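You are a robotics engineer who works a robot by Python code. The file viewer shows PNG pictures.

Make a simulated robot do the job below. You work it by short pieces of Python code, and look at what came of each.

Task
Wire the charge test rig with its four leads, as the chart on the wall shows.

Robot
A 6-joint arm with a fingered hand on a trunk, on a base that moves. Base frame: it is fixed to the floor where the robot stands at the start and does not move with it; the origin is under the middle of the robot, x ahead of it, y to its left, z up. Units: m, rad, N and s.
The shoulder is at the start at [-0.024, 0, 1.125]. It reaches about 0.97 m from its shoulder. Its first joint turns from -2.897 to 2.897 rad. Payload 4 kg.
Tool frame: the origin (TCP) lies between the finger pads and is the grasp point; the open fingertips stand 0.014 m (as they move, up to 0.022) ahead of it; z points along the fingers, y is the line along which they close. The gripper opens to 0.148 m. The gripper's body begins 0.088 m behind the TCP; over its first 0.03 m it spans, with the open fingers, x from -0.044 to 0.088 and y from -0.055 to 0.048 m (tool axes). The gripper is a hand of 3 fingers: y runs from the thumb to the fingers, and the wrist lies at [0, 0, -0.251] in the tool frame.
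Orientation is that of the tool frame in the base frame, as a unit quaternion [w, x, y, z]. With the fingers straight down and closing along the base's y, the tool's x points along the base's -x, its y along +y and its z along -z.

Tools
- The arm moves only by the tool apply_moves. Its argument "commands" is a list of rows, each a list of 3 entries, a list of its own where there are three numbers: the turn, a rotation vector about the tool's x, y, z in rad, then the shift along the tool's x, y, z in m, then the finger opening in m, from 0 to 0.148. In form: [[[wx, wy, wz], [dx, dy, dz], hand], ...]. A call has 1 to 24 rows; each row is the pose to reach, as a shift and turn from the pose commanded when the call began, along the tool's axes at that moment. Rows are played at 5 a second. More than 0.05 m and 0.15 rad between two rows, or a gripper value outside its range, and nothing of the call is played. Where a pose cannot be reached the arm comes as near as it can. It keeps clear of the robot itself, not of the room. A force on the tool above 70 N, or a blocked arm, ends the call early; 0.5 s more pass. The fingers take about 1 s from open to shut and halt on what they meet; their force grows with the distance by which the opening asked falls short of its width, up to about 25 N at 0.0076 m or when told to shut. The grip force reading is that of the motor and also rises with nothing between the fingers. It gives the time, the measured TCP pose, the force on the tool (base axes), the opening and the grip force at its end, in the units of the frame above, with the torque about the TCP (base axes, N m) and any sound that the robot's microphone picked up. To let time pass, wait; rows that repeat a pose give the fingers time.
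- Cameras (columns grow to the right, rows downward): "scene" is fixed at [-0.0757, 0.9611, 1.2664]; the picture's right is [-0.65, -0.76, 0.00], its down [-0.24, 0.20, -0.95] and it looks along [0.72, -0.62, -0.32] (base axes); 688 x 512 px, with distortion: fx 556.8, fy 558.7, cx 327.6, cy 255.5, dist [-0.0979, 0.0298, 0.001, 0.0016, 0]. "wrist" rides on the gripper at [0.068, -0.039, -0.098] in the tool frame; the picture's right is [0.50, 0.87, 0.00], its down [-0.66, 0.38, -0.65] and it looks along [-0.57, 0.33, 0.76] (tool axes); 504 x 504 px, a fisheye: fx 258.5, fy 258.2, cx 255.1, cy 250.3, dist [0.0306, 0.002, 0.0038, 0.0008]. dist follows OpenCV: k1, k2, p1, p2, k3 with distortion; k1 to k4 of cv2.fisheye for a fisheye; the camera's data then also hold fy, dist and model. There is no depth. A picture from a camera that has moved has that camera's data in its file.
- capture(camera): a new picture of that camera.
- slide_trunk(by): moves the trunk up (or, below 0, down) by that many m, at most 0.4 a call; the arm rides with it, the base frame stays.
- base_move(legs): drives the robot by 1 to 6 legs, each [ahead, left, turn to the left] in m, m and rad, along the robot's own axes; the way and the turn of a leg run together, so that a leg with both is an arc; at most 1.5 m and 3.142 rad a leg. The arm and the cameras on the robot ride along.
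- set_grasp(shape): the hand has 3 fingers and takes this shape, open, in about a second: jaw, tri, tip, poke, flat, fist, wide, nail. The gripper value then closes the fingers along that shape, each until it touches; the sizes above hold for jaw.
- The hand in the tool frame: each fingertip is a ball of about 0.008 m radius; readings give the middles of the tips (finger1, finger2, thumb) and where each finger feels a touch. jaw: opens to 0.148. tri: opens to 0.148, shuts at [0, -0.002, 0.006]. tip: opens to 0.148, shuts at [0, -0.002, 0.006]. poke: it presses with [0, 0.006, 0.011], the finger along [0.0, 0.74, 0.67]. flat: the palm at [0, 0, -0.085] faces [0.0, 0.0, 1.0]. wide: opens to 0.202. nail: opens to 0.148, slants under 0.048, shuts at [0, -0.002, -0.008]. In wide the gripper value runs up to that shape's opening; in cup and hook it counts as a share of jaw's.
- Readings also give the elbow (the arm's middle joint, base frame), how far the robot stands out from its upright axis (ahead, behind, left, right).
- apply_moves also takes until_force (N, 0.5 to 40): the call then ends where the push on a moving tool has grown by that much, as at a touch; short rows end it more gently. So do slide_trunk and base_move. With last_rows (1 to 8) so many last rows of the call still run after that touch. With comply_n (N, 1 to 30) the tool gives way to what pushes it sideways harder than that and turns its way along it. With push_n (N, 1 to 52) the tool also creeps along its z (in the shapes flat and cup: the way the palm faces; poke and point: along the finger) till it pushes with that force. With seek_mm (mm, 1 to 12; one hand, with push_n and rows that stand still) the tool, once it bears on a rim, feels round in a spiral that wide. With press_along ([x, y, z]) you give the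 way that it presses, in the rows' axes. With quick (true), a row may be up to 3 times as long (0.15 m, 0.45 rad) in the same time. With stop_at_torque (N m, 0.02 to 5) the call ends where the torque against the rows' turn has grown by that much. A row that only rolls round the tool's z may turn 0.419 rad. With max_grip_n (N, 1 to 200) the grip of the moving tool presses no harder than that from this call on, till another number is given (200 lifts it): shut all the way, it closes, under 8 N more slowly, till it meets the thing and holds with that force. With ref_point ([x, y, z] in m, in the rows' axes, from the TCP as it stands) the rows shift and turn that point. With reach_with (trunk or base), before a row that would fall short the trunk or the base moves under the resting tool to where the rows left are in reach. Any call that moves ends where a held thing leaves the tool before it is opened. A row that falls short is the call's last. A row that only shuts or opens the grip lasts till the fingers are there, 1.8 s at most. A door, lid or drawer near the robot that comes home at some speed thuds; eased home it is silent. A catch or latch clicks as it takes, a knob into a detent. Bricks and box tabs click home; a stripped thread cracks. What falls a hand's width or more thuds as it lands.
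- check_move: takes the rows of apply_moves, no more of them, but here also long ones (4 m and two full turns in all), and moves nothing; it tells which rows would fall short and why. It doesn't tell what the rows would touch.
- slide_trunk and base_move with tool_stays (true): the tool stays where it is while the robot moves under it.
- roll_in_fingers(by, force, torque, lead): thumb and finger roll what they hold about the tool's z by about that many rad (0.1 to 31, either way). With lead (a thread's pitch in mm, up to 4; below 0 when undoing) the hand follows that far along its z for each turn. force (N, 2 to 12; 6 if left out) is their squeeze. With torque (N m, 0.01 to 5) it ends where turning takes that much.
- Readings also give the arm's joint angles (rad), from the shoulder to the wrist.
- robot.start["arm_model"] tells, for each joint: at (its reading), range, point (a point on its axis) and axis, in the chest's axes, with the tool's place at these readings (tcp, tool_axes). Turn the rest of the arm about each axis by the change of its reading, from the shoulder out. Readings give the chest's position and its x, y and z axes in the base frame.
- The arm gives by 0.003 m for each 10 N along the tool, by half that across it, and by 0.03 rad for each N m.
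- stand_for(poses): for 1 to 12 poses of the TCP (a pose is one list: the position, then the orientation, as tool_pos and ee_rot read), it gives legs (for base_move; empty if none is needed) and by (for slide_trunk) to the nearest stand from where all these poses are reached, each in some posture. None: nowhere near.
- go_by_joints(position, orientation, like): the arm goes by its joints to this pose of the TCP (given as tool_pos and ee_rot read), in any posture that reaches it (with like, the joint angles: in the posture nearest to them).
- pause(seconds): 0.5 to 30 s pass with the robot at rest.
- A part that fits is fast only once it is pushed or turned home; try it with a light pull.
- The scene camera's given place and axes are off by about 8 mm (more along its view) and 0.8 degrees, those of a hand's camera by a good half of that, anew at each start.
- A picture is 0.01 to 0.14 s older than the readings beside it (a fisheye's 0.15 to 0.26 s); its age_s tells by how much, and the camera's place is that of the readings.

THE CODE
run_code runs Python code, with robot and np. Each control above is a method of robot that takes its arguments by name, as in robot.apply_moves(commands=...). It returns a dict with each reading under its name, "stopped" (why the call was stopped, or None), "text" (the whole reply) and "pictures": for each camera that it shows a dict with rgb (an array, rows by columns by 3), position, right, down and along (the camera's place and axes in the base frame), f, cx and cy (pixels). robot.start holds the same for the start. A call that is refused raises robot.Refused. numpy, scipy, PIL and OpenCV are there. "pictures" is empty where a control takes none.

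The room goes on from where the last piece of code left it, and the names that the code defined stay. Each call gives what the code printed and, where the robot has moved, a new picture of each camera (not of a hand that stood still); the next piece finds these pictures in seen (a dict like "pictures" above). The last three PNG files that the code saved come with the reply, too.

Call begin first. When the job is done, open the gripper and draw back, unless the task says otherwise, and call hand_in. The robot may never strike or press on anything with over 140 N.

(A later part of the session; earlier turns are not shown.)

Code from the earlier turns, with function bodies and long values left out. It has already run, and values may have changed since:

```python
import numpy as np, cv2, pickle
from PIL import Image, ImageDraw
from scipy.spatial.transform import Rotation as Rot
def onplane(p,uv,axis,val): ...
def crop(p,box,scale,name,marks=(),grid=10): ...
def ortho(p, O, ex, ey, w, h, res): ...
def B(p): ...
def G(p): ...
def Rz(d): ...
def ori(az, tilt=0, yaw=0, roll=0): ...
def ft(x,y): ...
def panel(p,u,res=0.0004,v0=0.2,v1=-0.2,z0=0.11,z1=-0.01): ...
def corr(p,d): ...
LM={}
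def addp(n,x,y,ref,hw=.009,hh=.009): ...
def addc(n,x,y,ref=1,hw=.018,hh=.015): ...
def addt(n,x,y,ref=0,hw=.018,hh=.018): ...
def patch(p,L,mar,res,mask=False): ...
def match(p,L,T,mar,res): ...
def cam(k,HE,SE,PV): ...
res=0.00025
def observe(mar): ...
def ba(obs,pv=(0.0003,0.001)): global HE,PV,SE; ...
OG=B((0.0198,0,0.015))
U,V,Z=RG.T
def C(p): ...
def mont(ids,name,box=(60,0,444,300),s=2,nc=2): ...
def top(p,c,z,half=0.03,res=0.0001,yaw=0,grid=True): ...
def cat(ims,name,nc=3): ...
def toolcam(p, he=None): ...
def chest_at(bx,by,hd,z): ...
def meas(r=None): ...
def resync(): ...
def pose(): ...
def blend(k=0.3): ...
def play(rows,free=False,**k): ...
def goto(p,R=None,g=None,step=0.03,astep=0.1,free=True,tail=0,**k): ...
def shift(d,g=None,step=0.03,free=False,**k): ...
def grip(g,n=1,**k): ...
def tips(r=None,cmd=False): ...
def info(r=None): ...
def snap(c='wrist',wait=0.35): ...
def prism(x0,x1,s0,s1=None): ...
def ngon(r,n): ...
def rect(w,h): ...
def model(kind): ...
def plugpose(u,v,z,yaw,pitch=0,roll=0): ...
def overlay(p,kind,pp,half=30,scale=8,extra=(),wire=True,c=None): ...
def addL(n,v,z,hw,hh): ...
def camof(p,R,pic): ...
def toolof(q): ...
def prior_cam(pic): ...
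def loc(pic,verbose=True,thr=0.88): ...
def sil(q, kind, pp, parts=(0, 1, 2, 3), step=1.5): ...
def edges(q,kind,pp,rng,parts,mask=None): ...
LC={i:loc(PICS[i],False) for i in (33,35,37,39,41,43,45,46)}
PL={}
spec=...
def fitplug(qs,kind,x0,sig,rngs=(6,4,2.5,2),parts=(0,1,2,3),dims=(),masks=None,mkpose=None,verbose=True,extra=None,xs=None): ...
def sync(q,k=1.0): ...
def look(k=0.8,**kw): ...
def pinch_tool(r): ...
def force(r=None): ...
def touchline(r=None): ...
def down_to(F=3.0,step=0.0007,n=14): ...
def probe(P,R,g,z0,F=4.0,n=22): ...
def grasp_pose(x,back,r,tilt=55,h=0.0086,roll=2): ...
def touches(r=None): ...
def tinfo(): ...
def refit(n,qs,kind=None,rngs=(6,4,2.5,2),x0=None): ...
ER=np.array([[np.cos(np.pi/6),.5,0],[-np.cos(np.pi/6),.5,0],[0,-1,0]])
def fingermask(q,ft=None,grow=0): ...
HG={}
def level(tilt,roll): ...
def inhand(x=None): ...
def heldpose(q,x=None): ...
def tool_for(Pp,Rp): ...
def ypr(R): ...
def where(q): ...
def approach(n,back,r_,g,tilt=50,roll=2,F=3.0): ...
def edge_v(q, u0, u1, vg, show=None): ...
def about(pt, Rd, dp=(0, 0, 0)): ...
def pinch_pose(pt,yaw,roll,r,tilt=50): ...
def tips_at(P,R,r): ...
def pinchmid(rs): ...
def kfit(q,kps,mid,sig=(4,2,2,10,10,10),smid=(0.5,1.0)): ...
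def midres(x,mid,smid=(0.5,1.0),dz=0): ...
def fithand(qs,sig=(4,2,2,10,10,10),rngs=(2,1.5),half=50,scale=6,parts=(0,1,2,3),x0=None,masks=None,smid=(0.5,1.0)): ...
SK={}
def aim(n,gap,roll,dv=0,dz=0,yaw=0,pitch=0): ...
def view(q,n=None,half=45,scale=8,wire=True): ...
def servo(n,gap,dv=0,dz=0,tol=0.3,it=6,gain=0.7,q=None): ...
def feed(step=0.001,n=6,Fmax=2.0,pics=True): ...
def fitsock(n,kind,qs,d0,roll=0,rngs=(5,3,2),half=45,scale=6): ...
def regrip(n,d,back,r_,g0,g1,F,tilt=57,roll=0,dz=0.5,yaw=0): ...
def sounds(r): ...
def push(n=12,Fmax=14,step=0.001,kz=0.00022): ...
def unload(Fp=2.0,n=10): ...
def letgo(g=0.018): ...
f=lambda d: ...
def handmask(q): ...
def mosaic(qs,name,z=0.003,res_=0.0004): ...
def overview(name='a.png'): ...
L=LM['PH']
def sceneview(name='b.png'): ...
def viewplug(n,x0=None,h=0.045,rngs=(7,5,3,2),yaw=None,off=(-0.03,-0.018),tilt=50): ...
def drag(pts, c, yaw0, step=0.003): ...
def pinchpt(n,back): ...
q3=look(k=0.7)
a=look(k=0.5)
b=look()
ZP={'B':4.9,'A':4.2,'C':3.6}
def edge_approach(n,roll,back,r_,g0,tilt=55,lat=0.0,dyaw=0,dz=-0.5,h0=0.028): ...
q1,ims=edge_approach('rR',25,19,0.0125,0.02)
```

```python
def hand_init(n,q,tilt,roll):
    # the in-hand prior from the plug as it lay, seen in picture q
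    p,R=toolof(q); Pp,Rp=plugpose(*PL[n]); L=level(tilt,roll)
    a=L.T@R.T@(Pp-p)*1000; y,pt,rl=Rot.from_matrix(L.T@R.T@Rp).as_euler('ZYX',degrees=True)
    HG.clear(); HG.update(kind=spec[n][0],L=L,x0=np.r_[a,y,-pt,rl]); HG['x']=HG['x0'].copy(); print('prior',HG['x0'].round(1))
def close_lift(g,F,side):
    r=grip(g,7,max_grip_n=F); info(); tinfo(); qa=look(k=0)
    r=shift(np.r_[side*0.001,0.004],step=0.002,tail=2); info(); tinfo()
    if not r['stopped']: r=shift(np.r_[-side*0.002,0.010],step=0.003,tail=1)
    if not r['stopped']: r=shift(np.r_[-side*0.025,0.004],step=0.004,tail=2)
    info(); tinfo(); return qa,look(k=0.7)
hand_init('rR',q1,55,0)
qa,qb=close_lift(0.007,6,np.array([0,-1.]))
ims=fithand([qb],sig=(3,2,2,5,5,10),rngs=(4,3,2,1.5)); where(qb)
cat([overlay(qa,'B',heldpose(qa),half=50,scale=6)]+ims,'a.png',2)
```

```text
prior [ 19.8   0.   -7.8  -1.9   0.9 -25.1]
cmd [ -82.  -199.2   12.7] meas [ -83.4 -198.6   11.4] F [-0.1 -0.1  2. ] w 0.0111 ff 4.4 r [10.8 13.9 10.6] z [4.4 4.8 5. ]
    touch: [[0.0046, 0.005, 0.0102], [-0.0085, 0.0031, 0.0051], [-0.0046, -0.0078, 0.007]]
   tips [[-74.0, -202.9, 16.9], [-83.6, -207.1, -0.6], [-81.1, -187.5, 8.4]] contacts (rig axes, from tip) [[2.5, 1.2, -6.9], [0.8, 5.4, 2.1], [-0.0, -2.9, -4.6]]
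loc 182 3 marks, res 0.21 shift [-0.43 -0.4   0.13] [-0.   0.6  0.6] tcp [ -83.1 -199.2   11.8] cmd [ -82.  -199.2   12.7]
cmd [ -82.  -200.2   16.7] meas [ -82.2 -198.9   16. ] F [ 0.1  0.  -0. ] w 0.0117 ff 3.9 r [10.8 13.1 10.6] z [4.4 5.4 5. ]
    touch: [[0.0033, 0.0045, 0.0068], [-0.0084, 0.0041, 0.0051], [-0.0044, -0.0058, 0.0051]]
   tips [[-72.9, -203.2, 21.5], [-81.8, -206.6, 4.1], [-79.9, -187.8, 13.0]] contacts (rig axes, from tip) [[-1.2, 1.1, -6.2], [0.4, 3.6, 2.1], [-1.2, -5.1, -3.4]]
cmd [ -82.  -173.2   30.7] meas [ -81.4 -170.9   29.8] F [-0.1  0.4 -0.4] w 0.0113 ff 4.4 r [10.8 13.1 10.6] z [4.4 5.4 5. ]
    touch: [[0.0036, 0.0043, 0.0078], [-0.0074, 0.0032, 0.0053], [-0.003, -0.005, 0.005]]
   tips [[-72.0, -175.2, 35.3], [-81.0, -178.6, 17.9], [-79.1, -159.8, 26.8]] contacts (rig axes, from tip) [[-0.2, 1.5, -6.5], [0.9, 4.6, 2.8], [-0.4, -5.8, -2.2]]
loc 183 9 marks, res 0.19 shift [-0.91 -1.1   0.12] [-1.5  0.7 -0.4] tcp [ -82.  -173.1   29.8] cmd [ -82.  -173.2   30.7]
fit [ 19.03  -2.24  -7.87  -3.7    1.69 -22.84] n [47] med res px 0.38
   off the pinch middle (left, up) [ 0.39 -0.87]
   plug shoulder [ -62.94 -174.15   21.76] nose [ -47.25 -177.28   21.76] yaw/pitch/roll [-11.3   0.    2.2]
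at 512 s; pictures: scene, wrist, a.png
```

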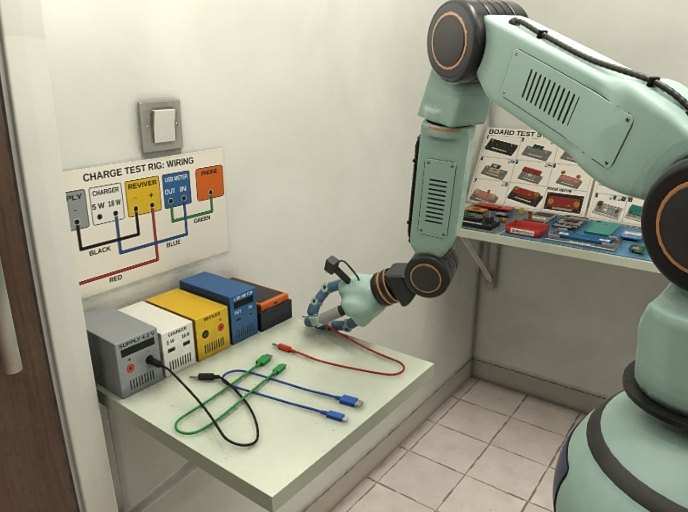

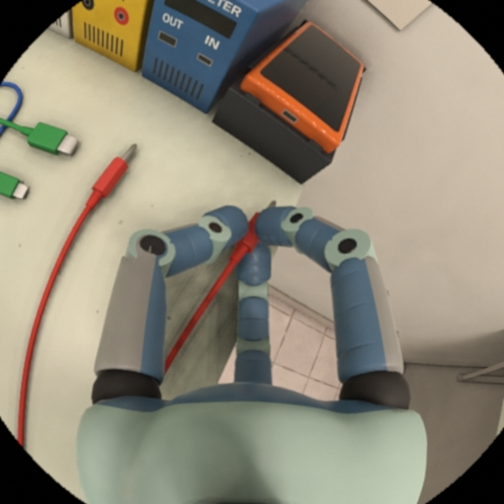

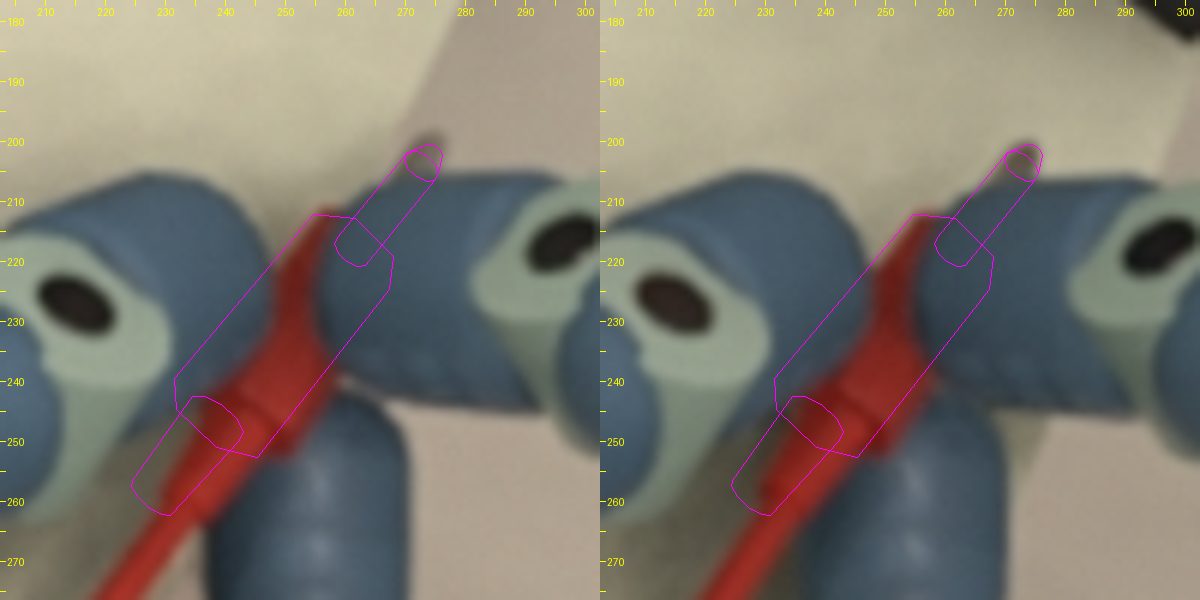

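```python
def carry(wps,step=0.008):
    for P,R in wps:
        r=goto(B(P),R,step=step,astep=0.05,tail=1); f=force(); print('carry',P,'F',f.round(1),'ff',r['finger_force'],((np.array(r['fingertips'])*ER).sum(1)*1000).round(1),[int(t is not None) for t in touches()])
        if r['stopped'] or np.linalg.norm(f)>2.5: return False
    return True
ok=carry([((-0.09,-0.14,0.07),ori(30,55,0,10)),((-0.11,0.0,0.09),ori(30,55,10,0)),((-0.11,0.10,0.095),ori(30,55,10,-10)),((-0.09,0.162,0.09),ori(30,55,5,-15))])
a=look(); sceneview()
cat([overlay(a,'B',heldpose(a),half=50,scale=8,wire=False)],'a.png',1)
```

```text
carry (-0.09, -0.14, 0.07) F [-0.5 -0.6  1. ] ff 4.2 [10.8 14.4 10.6] [1, 1, 1]
carry (-0.11, 0.0, 0.09) F [-0.1 -0.8  0.3] ff 4.4 [12.4 13.1 10.6] [1, 1, 1]
carry (-0.11, 0.1, 0.095) F [ 0.2  0.2 -0.4] ff 3.2 [ 9.9 13.5 10.6] [1, 1, 1]
carry (-0.09, 0.162, 0.09) F [-0.4 -0.  -0.7] ff 4.0 [11.  13.5 10.6] [1, 1, 1]
loc 184 15 marks, res 0.16 shift [-0.39 -1.44 -0.63] [3.2 3.2 1.3] tcp [-89.9 159.7  89.2] cmd [-89.9 162.   90. ]
at 523 s; pictures: scene, wrist, b.png, a.png
```

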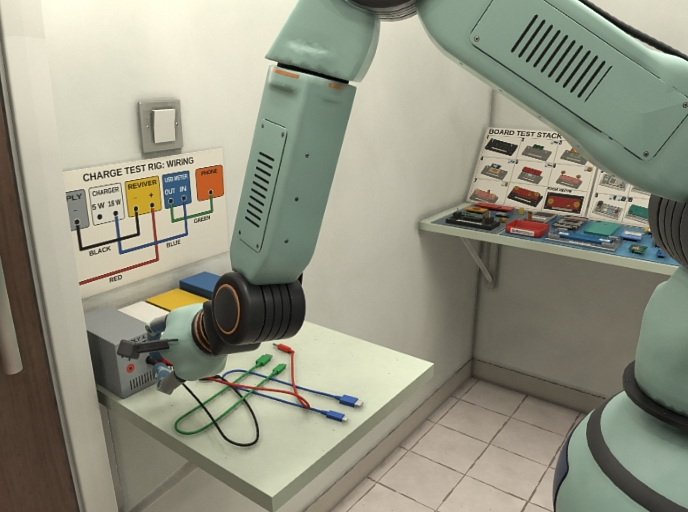

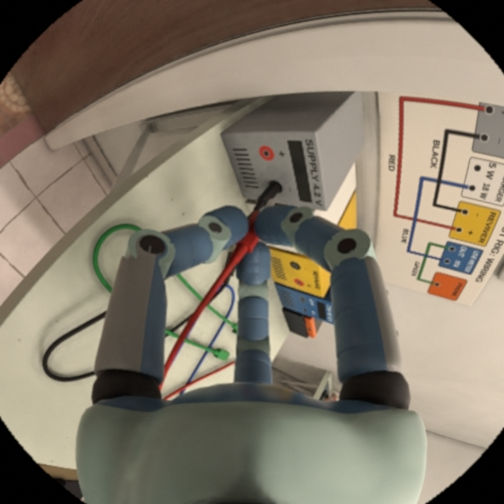

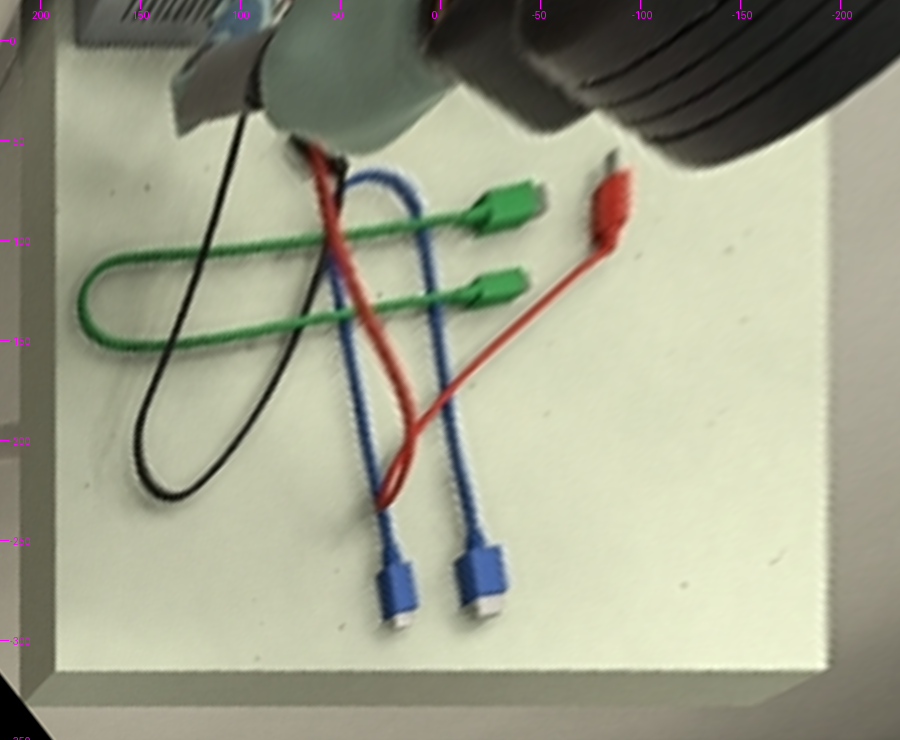

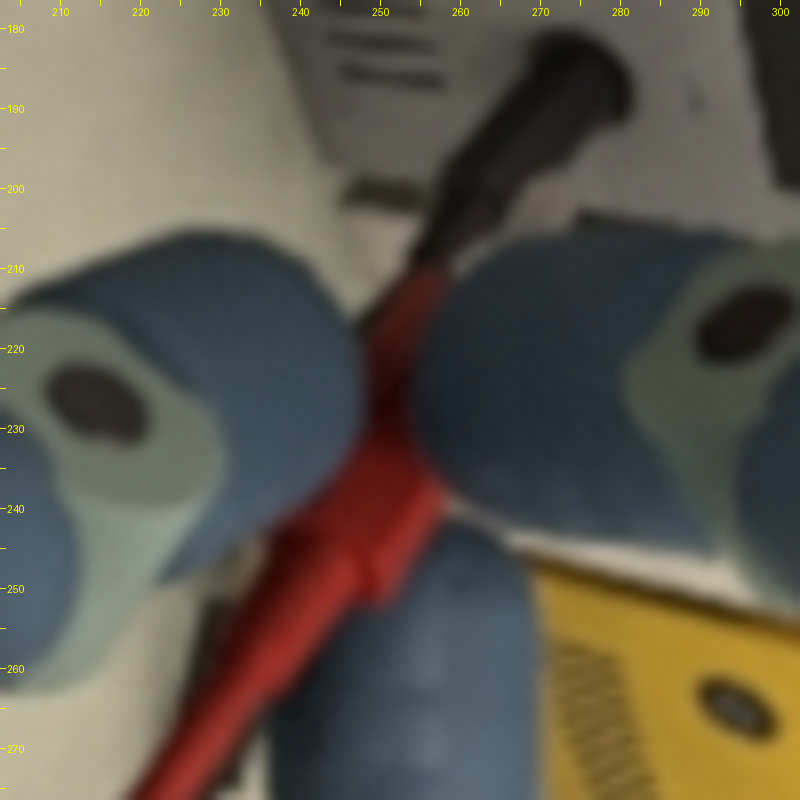

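```python
r=goto(B((-0.10,0.168,0.065)),ori(30,55,5,-12),step=0.006,tail=2); a=look()
kfit(a,[((16,0,0),(272.8,199.3)),((-33.2,0,0),(233,261.5))],pinchmid([a['r'],qb['r']]),sig=(3,2,2,5,5,10))
ims=fithand([a],sig=(3,2,2,5,5,10),rngs=(2.5,2,1.5),half=45,scale=8); where(a)
cat(ims+[overlay(a,'B',heldpose(a),half=45,scale=8,wire=False)],'a.png',2)
```

```text
loc 186 8 marks, res 0.13 shift [0.3  0.05 0.88] [-1.4 -0.3  0. ] tcp [-100.   169.2   66.1] cmd [-100.2  168.6   64.9]
kfit [ 19.43  -1.58  -7.59   0.34  -2.15 -25.12] [-0.1 -0.1 -0.2 -0.1 -0.1 -0.8  0.1  0.4 -0.6  0.  -0.5  0.8]
fit [ 19.54  -1.68  -7.13   0.32  -2.35 -31.95] n [64] med res px 0.32
   off the pinch middle (left, up) [-0.35  1.56]
   plug shoulder [-80.19 167.88  59.59] nose [-64.26 169.29  59.02] yaw/pitch/roll [  5.1  -2.  -44.1]
at 525 s; pictures: scene, wrist, a.png
```

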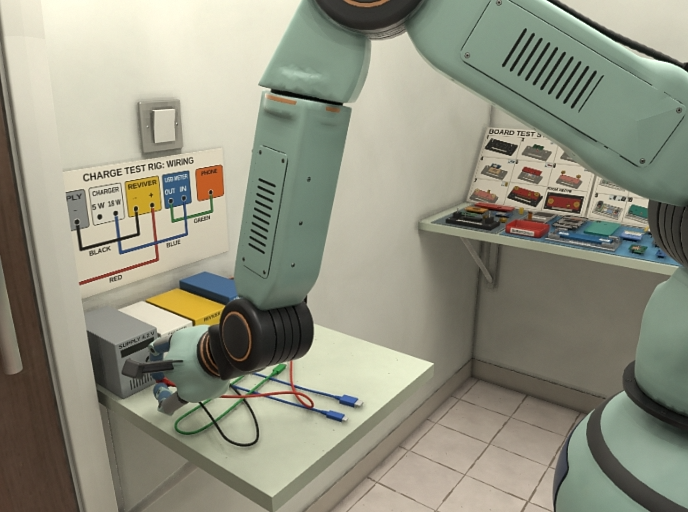

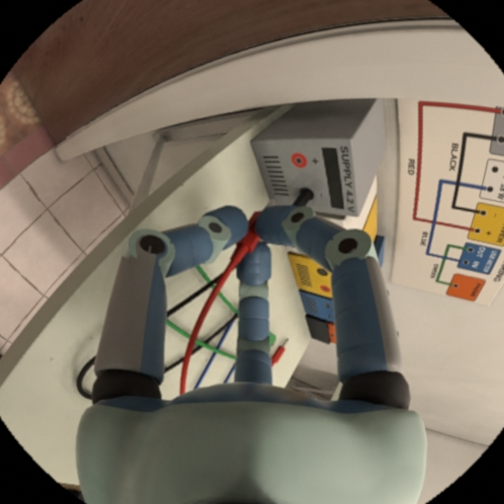

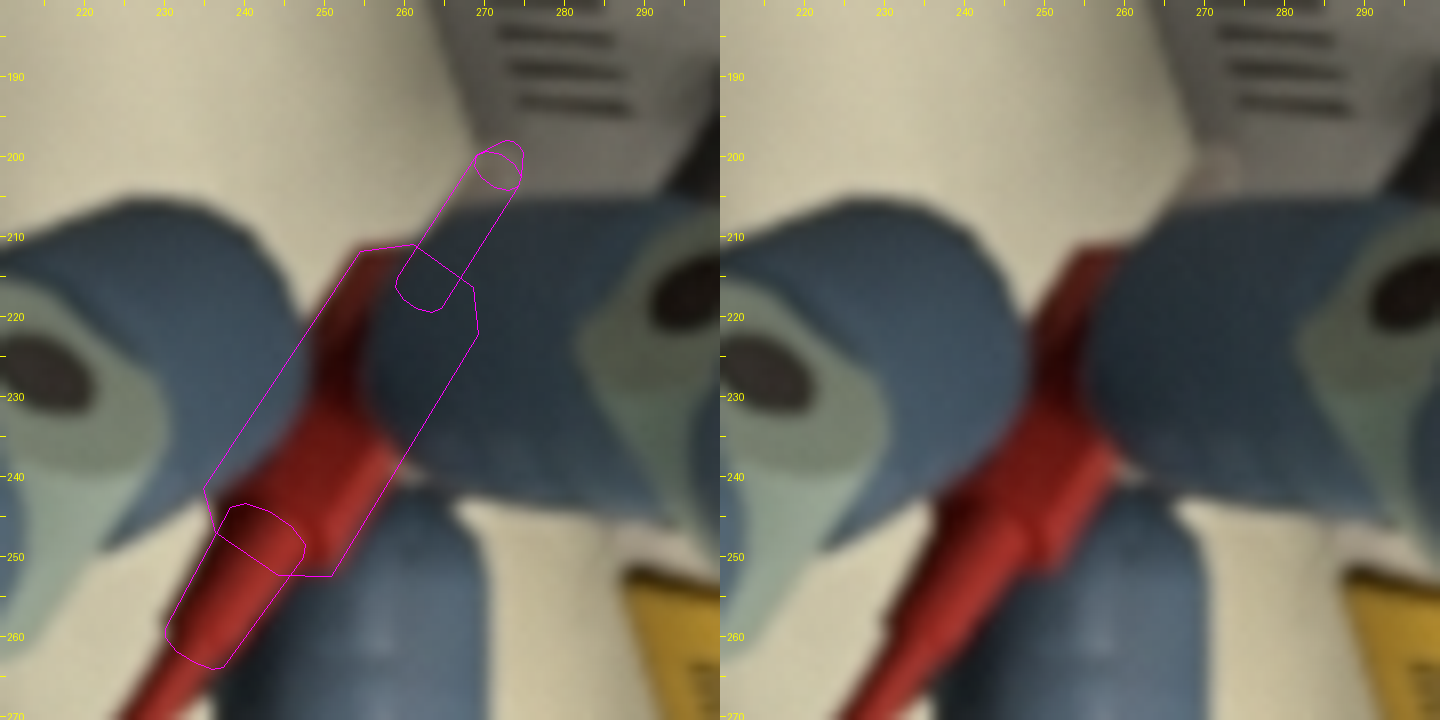

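```python
def goaim(n,roll,gap0=14,gap1=2.0,**k):
    P,R=aim(n,gap0,roll,dz=3); r=goto(P,R,step=0.005,astep=0.04,tail=2,free=False); q=look(k=0.6); where(q); info()
    P,R=aim(n,gap1+2.5,roll); r=goto(P,R,step=0.003,tail=2,free=False)
    return servo(n,gap1,**k)
q=goaim('S+',-50)
qs=feed(0.001,8,2.5)
cat([view(q,'S+',half=35),view(qs[len(qs)//2],'S+',wire=False,half=35),view(qs[-1],'S+',half=35)],'a.png',3)
```

```text
loc 187 12 marks, res 0.19 shift [ 0.16 -0.13  0.53] [ 0.2 -0.2  0.1] tcp [-49.4 165.7  53.3] cmd [-49.8 165.5  53.7]
   plug shoulder [-29.56 161.95  47.9 ] nose [-13.56 161.91  47.9 ] yaw/pitch/roll [ -0.2   0.  -50.1]
cmd [-49.5 165.6  53.5] meas [-50.3 166.   52.4] F [-0.1  0.1  0. ] w 0.0116 ff 3.8 r [10.4 13.5 11.8] z [4.8 5.2 4.9]
    touch: [[0.0029, 0.0023, 0.0082], [-0.0088, 0.0016, 0.0055], [-0.0034, -0.0056, 0.0048]]
   err [ 2.32  0.55 -0.24] [ -0.2  -0.1 -50.1]
   err [ 0.26  0.58 -0.39] [ -0.1   0.  -50. ]
   err [ 0.3   0.59 -0.41] [ -0.1   0.  -50. ]
   err [0.37 0.41 0.59] [ -0.1   0.  -50. ]
   err [ 0.91 -0.21  0.67] [ -0.2  -0.  -50. ]
   err [-0.48 -0.11 -0.35] [ -0.2  -0.  -50. ]
nose [ -0.8 162.6  44.6] F [-0.  -0.   0.2] ff 2.8 r [10.4 12.4 11.5] [0, 1, 1] []
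nose [ -0.  163.   44.5] F [ 0.2  0.1 -0. ] ff 2.8 r [10.4 13.7 11.5] [0, 1, 1] []
nose [  1.6 161.8  45.2] F [-0.3  0.1 -0. ] ff 2.7 r [10.4 12.8 11.5] [0, 1, 1] []
nose [  2.3 162.1  45. ] F [-0.2 -0.   0.3] ff 3.2 r [10.4 13.7 11.5] [0, 1, 1] []
nose [  2.3 162.2  45.1] F [-0.2 -0.3 -0. ] ff 2.4 r [10.4 13.7 11.5] [0, 1, 1] []
nose [  3.5 162.   46. ] F [-1.6  0.1 -0.2] ff 2.8 r [10.4 13.7 11.5] [0, 1, 1] []
nose [  4.1 162.1  45.4] F [-1.9  0.  -0.3] ff 3.0 r [10.4 13.6 11.9] [0, 1, 1] []
nose [  5.3 163.1  45.8] F [-2.6  0.2 -0. ] ff 6.0 r [ 9.1 13.6 11.2] [1, 1, 1] []
at 541 s; pictures: scene, wrist, a.png
```

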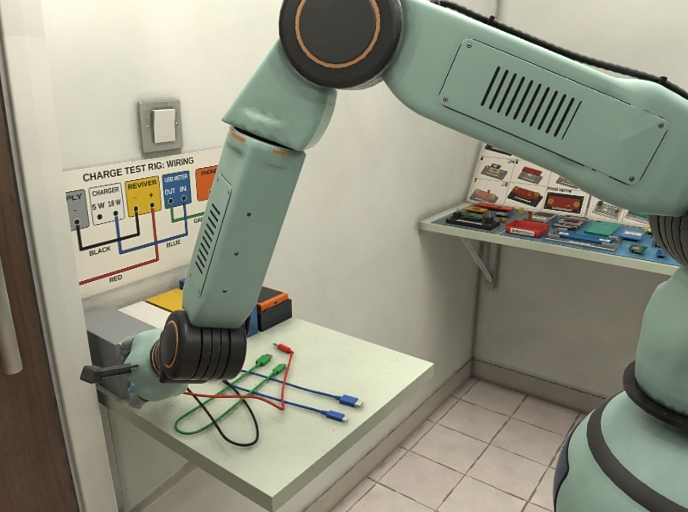

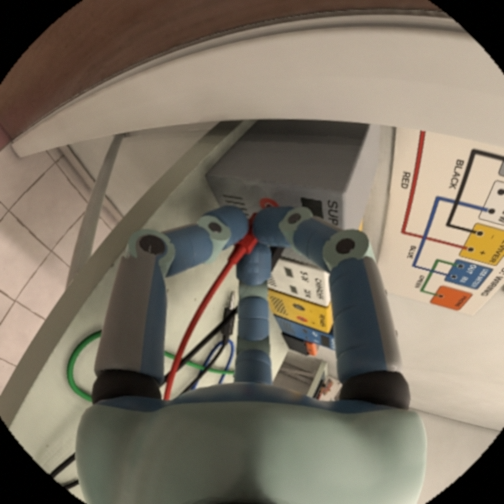

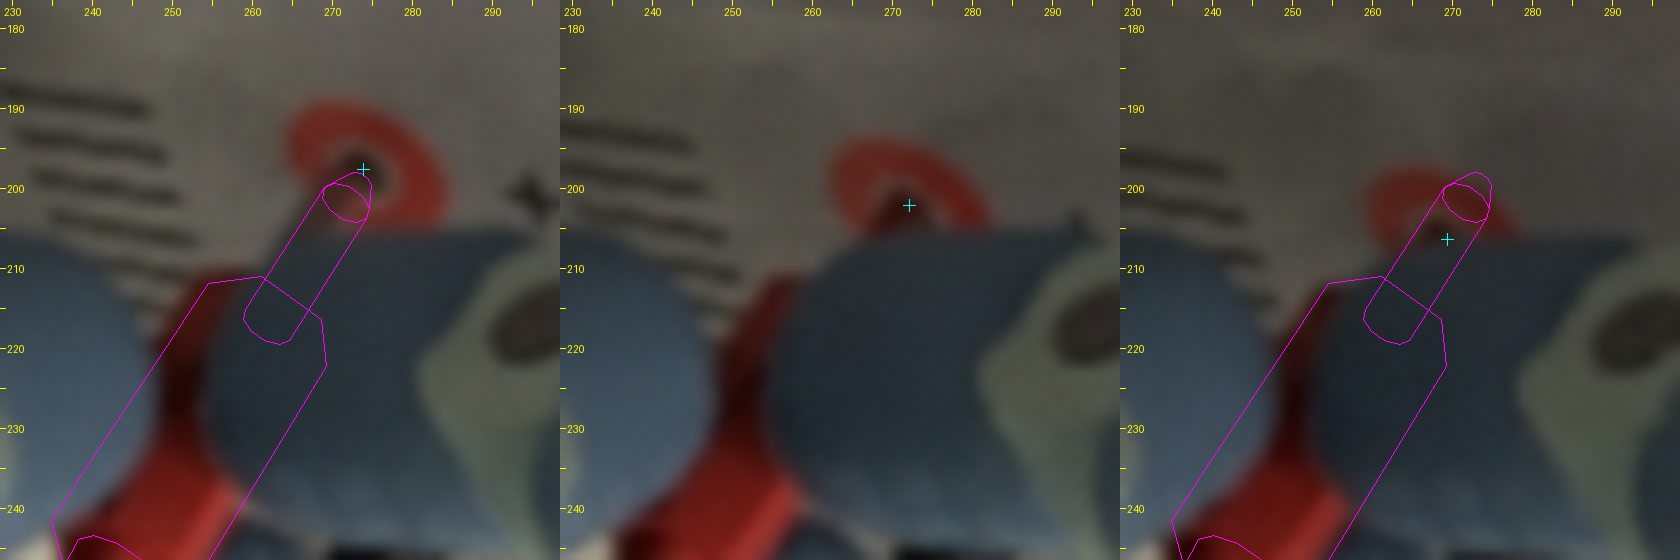

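```python
def push(n=12,Fmax=14,step=0.001,kz=0.00022,after=3):
    out=[]; f=force(); left=None
    for i in range(n):
        lat=np.where(np.abs(f[1:])>0.7,np.clip(f[1:]*kz,-0.0006,0.0006),0)
        r=shift((step,lat[0],lat[1]),tail=3); f=force(); q=look(k=0,verbose=False,thr=0.8); out.append(q)
        ft=np.array(r['fingertips'])
        print('tcp',(G(toolof(q)[0])*1000).round(1),'F',f.round(1),'ff',r['finger_force'],'r',((ft*ER).sum(1)*1000).round(1),[int(t is not None) for t in touches()],sounds(r))
        if sounds(r) and left is None: left=after
        if left is not None:
            if left==0: break
            left-=1
        if -f[0]>Fmax or r['stopped']: break
    return out
qs=push(3,5)
r=grip(0.003,3,max_grip_n=11); info(); tinfo()
qs=push(22,14); tinfo()
cat([view(q,'S+',wire=False,half=50,scale=6) for q in (qs[0],qs[len(qs)//2],qs[-1])],'a.png',3)
```

```text
tcp [-30.1 167.3  51.4] F [-2.3 -0.1  0.4] ff 5.7 r [ 9.  13.6 11.2] [1, 1, 1] []
tcp [-29.3 167.4  52.2] F [-4.5 -0.1 -0. ] ff 5.8 r [ 9.  13.6 11.2] [1, 1, 1] []
tcp [-29.3 167.3  52.2] F [-4.5 -0.1 -0.2] ff 6.0 r [ 9.  13.6 11.2] [1, 1, 1] []
cmd [-26.4 166.8  50.9] meas [-28.6 168.5  52.5] F [-3.9  0.1  0.8] w 0.0116 ff 11.1 r [ 9.1 12.3 11.2] z [3.2 5.2 4.8]
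    touch: [[0.0035, 0.0043, 0.0112], [-0.0081, 0.0022, 0.0043], [-0.0035, -0.006, 0.0041]]
   tips [[-21.0, 171.2, 57.8], [-27.6, 155.8, 48.4], [-27.5, 175.4, 42.5]] contacts (rig axes, from tip) [[4.6, -5.1, -6.3], [-0.7, 4.7, -0.9], [-0.9, -5.9, 1.9]]
tcp [-27.2 167.3  52.3] F [-3.7  0.2  1.2] ff 10.9 r [ 7.5 12.3 11.2] [1, 1, 1] []
tcp [-26.  167.9  52.6] F [-3.8  0.3  1.5] ff 10.7 r [ 8.6 12.3 11.2] [1, 1, 1] []
tcp [-25.4 167.2  52.9] F [-4.5  0.3 -0. ] ff 10.8 r [ 7.3 12.3 11.2] [1, 1, 1] []
tcp [-25.3 167.5  53.2] F [-5.4 -0.7 -0.7] ff 11.0 r [ 8.4 12.3 11.2] [1, 1, 1] []
tcp [-24.2 167.   53.2] F [-7.8  0.4  2. ] ff 10.2 r [ 7.2 13.9 11.2] [1, 1, 1] []
tcp [-23.6 166.8  53.3] F [-8.6  0.5  1.5] ff 10.9 r [ 8.  13.9 11.2] [1, 1, 1] []
tcp [-23.5 166.9  53.2] F [-8.3  0.4  1.2] ff 11.3 r [ 8.  12.3 11.2] [1, 1, 1] []
tcp [-22.5 166.6  53.4] F [-10.2  -0.1   0.2] ff 10.5 r [ 6.5 12.9 11.2] [1, 1, 1] []
tcp [-22.  166.9  53.5] F [-11.4  -0.3   0.9] ff 10.4 r [ 6.5 12.9 11.2] [1, 1, 1] []
tcp [-21.2 166.5  54.1] F [-11.6   0.2   0.2] ff 10.7 r [ 6.5 13.  11.2] [1, 1, 1] []
tcp [-20.2 166.6  54. ] F [-12.5  -0.6   0. ] ff 11.3 r [ 6.5 13.  11.2] [1, 1, 1] []
tcp [-20.2 166.5  53.9] F [-11.6  -0.9   0.2] ff 11.0 r [ 6.5 13.  11.2] [1, 1, 1] []
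tcp [-19.1 166.   53.9] F [-12.5  -0.9  -0.9] ff 10.9 r [ 6.4 11.9 11.2] [1, 1, 1] []
tcp [-18.5 165.8  53.9] F [-13.3  -1.3  -0.9] ff 10.6 r [ 6.3 11.9 11.2] [1, 1, 1] []
tcp [-15.8 165.8  53.4] F [-8.6  0.   0.3] ff 11.1 r [ 7.3 11.9 11.2] [1, 1, 1] ['heard: snap']
tcp [-15.1 166.2  53.2] F [-9.1 -1.1  1.2] ff 10.8 r [ 6.6 11.9  9.7] [1, 1, 1] []
tcp [-15.  165.9  53.4] F [-10.2   0.4  -0.4] ff 10.8 r [ 6.5 11.9 11.1] [1, 1, 1] []
tcp [-14.2 165.3  53.7] F [-12.1   0.9  -0.1] ff 11.0 r [ 7.6 12.3 11.1] [1, 1, 1] []
   tips [[-7.8, 168.2, 58.0], [-14.8, 154.4, 48.7], [-12.6, 172.8, 42.9]] contacts (rig axes, from tip) [[2.7, -4.5, -7.1], [0.0, 4.2, -1.8], [-0.4, -4.7, 1.4]]
at 568 s; pictures: scene, wrist, a.png
```

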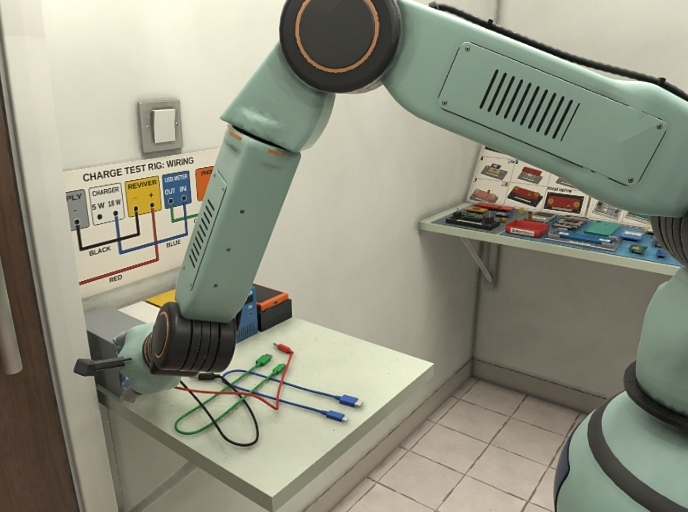

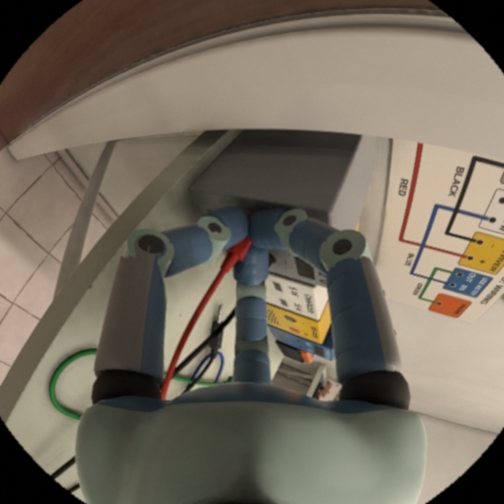

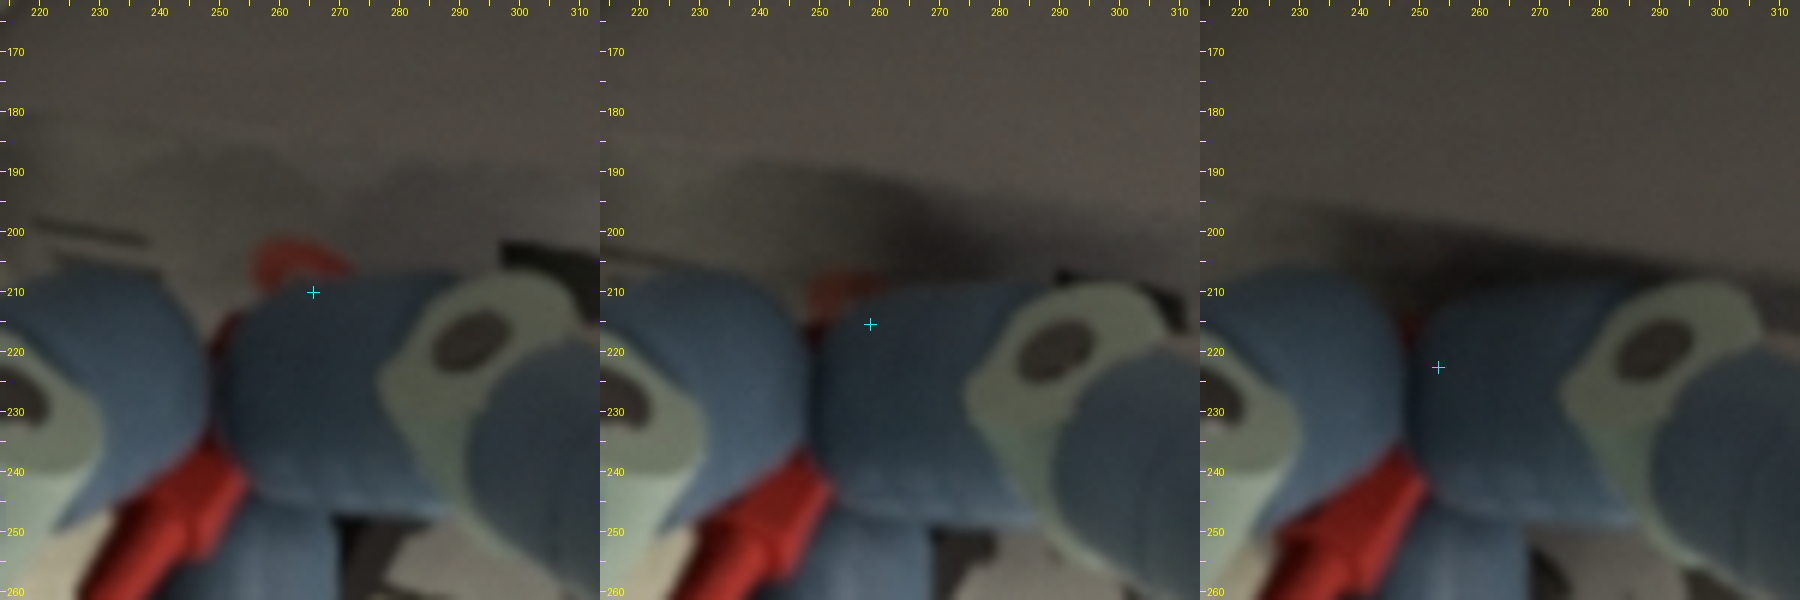

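```python
unload(1.5,12)
r=shift((0.0008,0,0),tail=1)
a=letgo(0.016)
r=goto(B((-0.06,0.135,0.09)),ori(30,50,-5,-10),step=0.01,tail=2); b=look()
x,ims=fitsock('S+','B',[a,b],0.5,10)
r=goto(B((-0.10,-0.10,0.12)),ori(30,50,0,0),step=0.02,tail=1); s=sceneview()
cat(ims+[np.array(crop(s,(115,335,175,395),9,None))],'a.png',3)
```

```text
back [-10.5   1.   -0.7] [];  back [-10.7   0.8  -0.6] [];  back [-8.   0.8  0.7] [];  back [-6.3 -0.4  0.8] [];  back [-4.7  0.5 -0.8] [];  back [-1.8  0.3 -0.9] [];  back [-0.7  0.5  0.5] [];  back [-1.   0.4  0.6] [];  back [2.7 0.2 0.4] [];
cmd [-16.6 165.9  52.6] meas [-17.5 165.8  51.7] F [1.1 0.7 0.1] w 0.0154 ff 0.0 r [ 8.9 16.3 12.9] z [3.1 5.1 5.1]
    touch: [-, -, [-0.0046, -0.0063, 0.0045]]
   tips [[-10.1, 167.9, 57.2], [-17.7, 149.4, 47.0], [-17.2, 173.0, 39.9]] contacts (rig axes, from tip) [None, None, [-0.4, -6.8, 2.8]]
cmd [-20.4 166.9  55.8] meas [-21.5 168.1  53.9] F [ 0.1 -0.4  0.6] w 0.0155 ff 0.0 r [ 8.9 16.3 12.9] z [3.1 5.1 5.1]
    touch: [-, [-0.0091, 0.0024, 0.0052], -]
loc 223 10 marks, res 0.33 shift [ 0.38 -1.06 -0.12] [ 0.7  0.6 -1.1] tcp [-35.  166.3  72. ] cmd [-34.4 166.9  71.8]
loc 224 6 marks, res 0.13 shift [ 0.39 -0.4  -0.09] [-0.4  0.1 -0.8] tcp [-59.7 134.3  88.1] cmd [-60.  135.3  89.2]
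fit [  1.23 161.61  45.74   0.02   0.04  13.71] n [31, 65] med res px 0.44
at 588 s; pictures: scene, wrist, b.png, a.png
```

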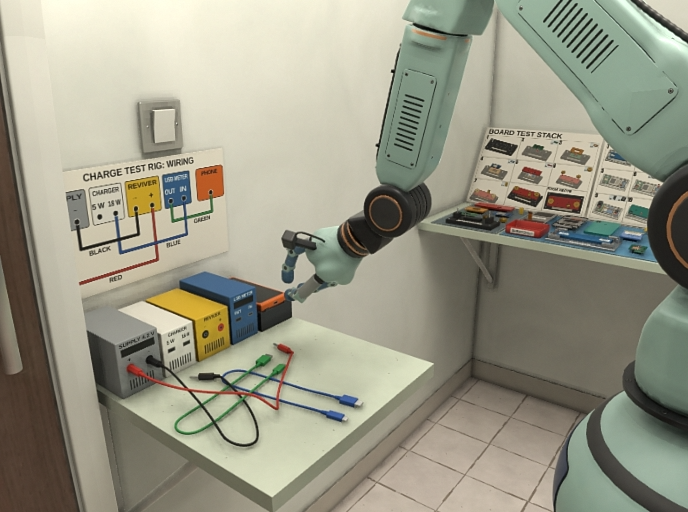

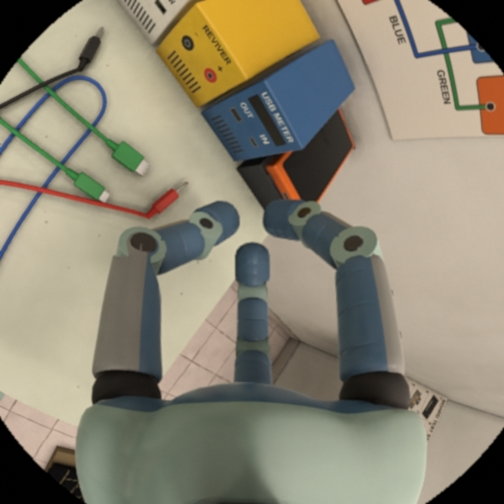

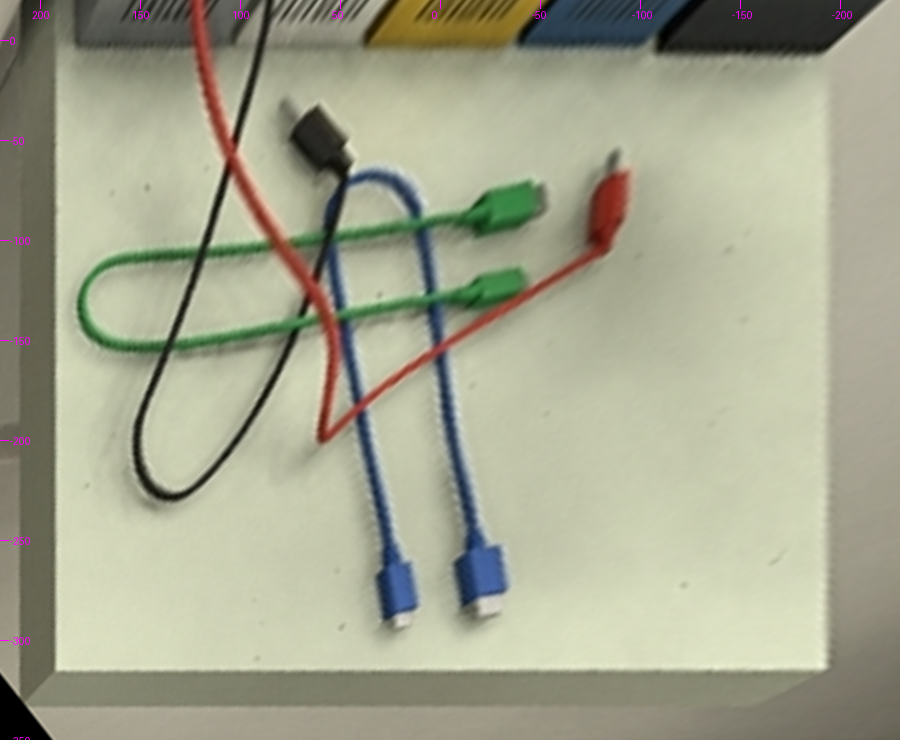

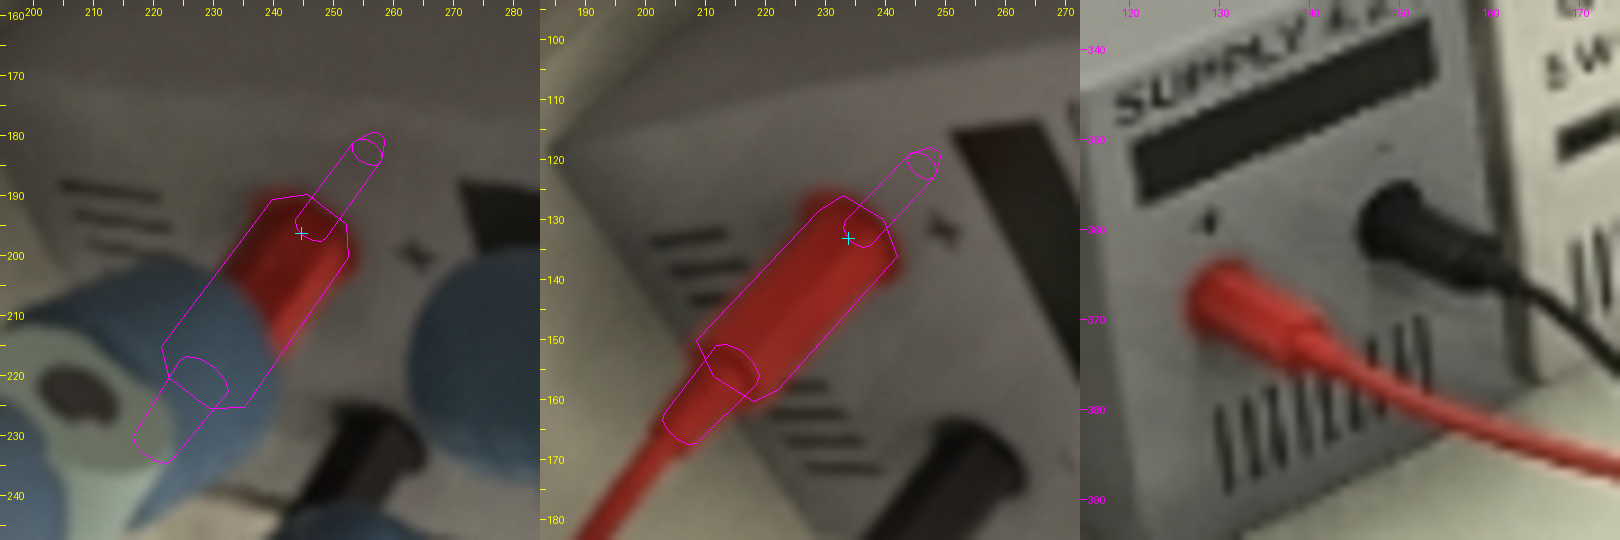

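```python
r=goto(B((-0.215,-0.045,0.06)),ori(30,50,0,2),g=0.012,tail=1)
r=goto(B((-0.215,-0.045,0.0195)),step=0.008,tail=2); info(); a=look(verbose=False)
r=shift((0,0.022,0),step=0.003,tail=2); info(); b=look(verbose=False)
r=shift((0,0,0.04),step=0.01,tail=1,free=True); c=look(verbose=False)
cat([np.array(crop(q,(120,130,340,350),2.5,None,grid=0)) for q in (a,b,c)],'a.png',3)
r=goto(B((-0.13,-0.12,0.10)),tail=1); s=sceneview()
```

```text
cmd [-214.7  -45.2   20.3] meas [-213.9  -45.7   22.1] F [0.5 0.6 0.3] w 0.0129 ff 0.0 r [13.9 14.  14.2] z [6.1 5.7 6.3]
cmd [-214.7  -24.1   21.4] meas [-215.1  -21.9   21.4] F [-0.1 -0.   0.1] w 0.0129 ff 0.0 r [13.9 14.  14.2] z [6.1 5.7 6.3]
at 597 s; pictures: scene, wrist, a.png, b.png
```

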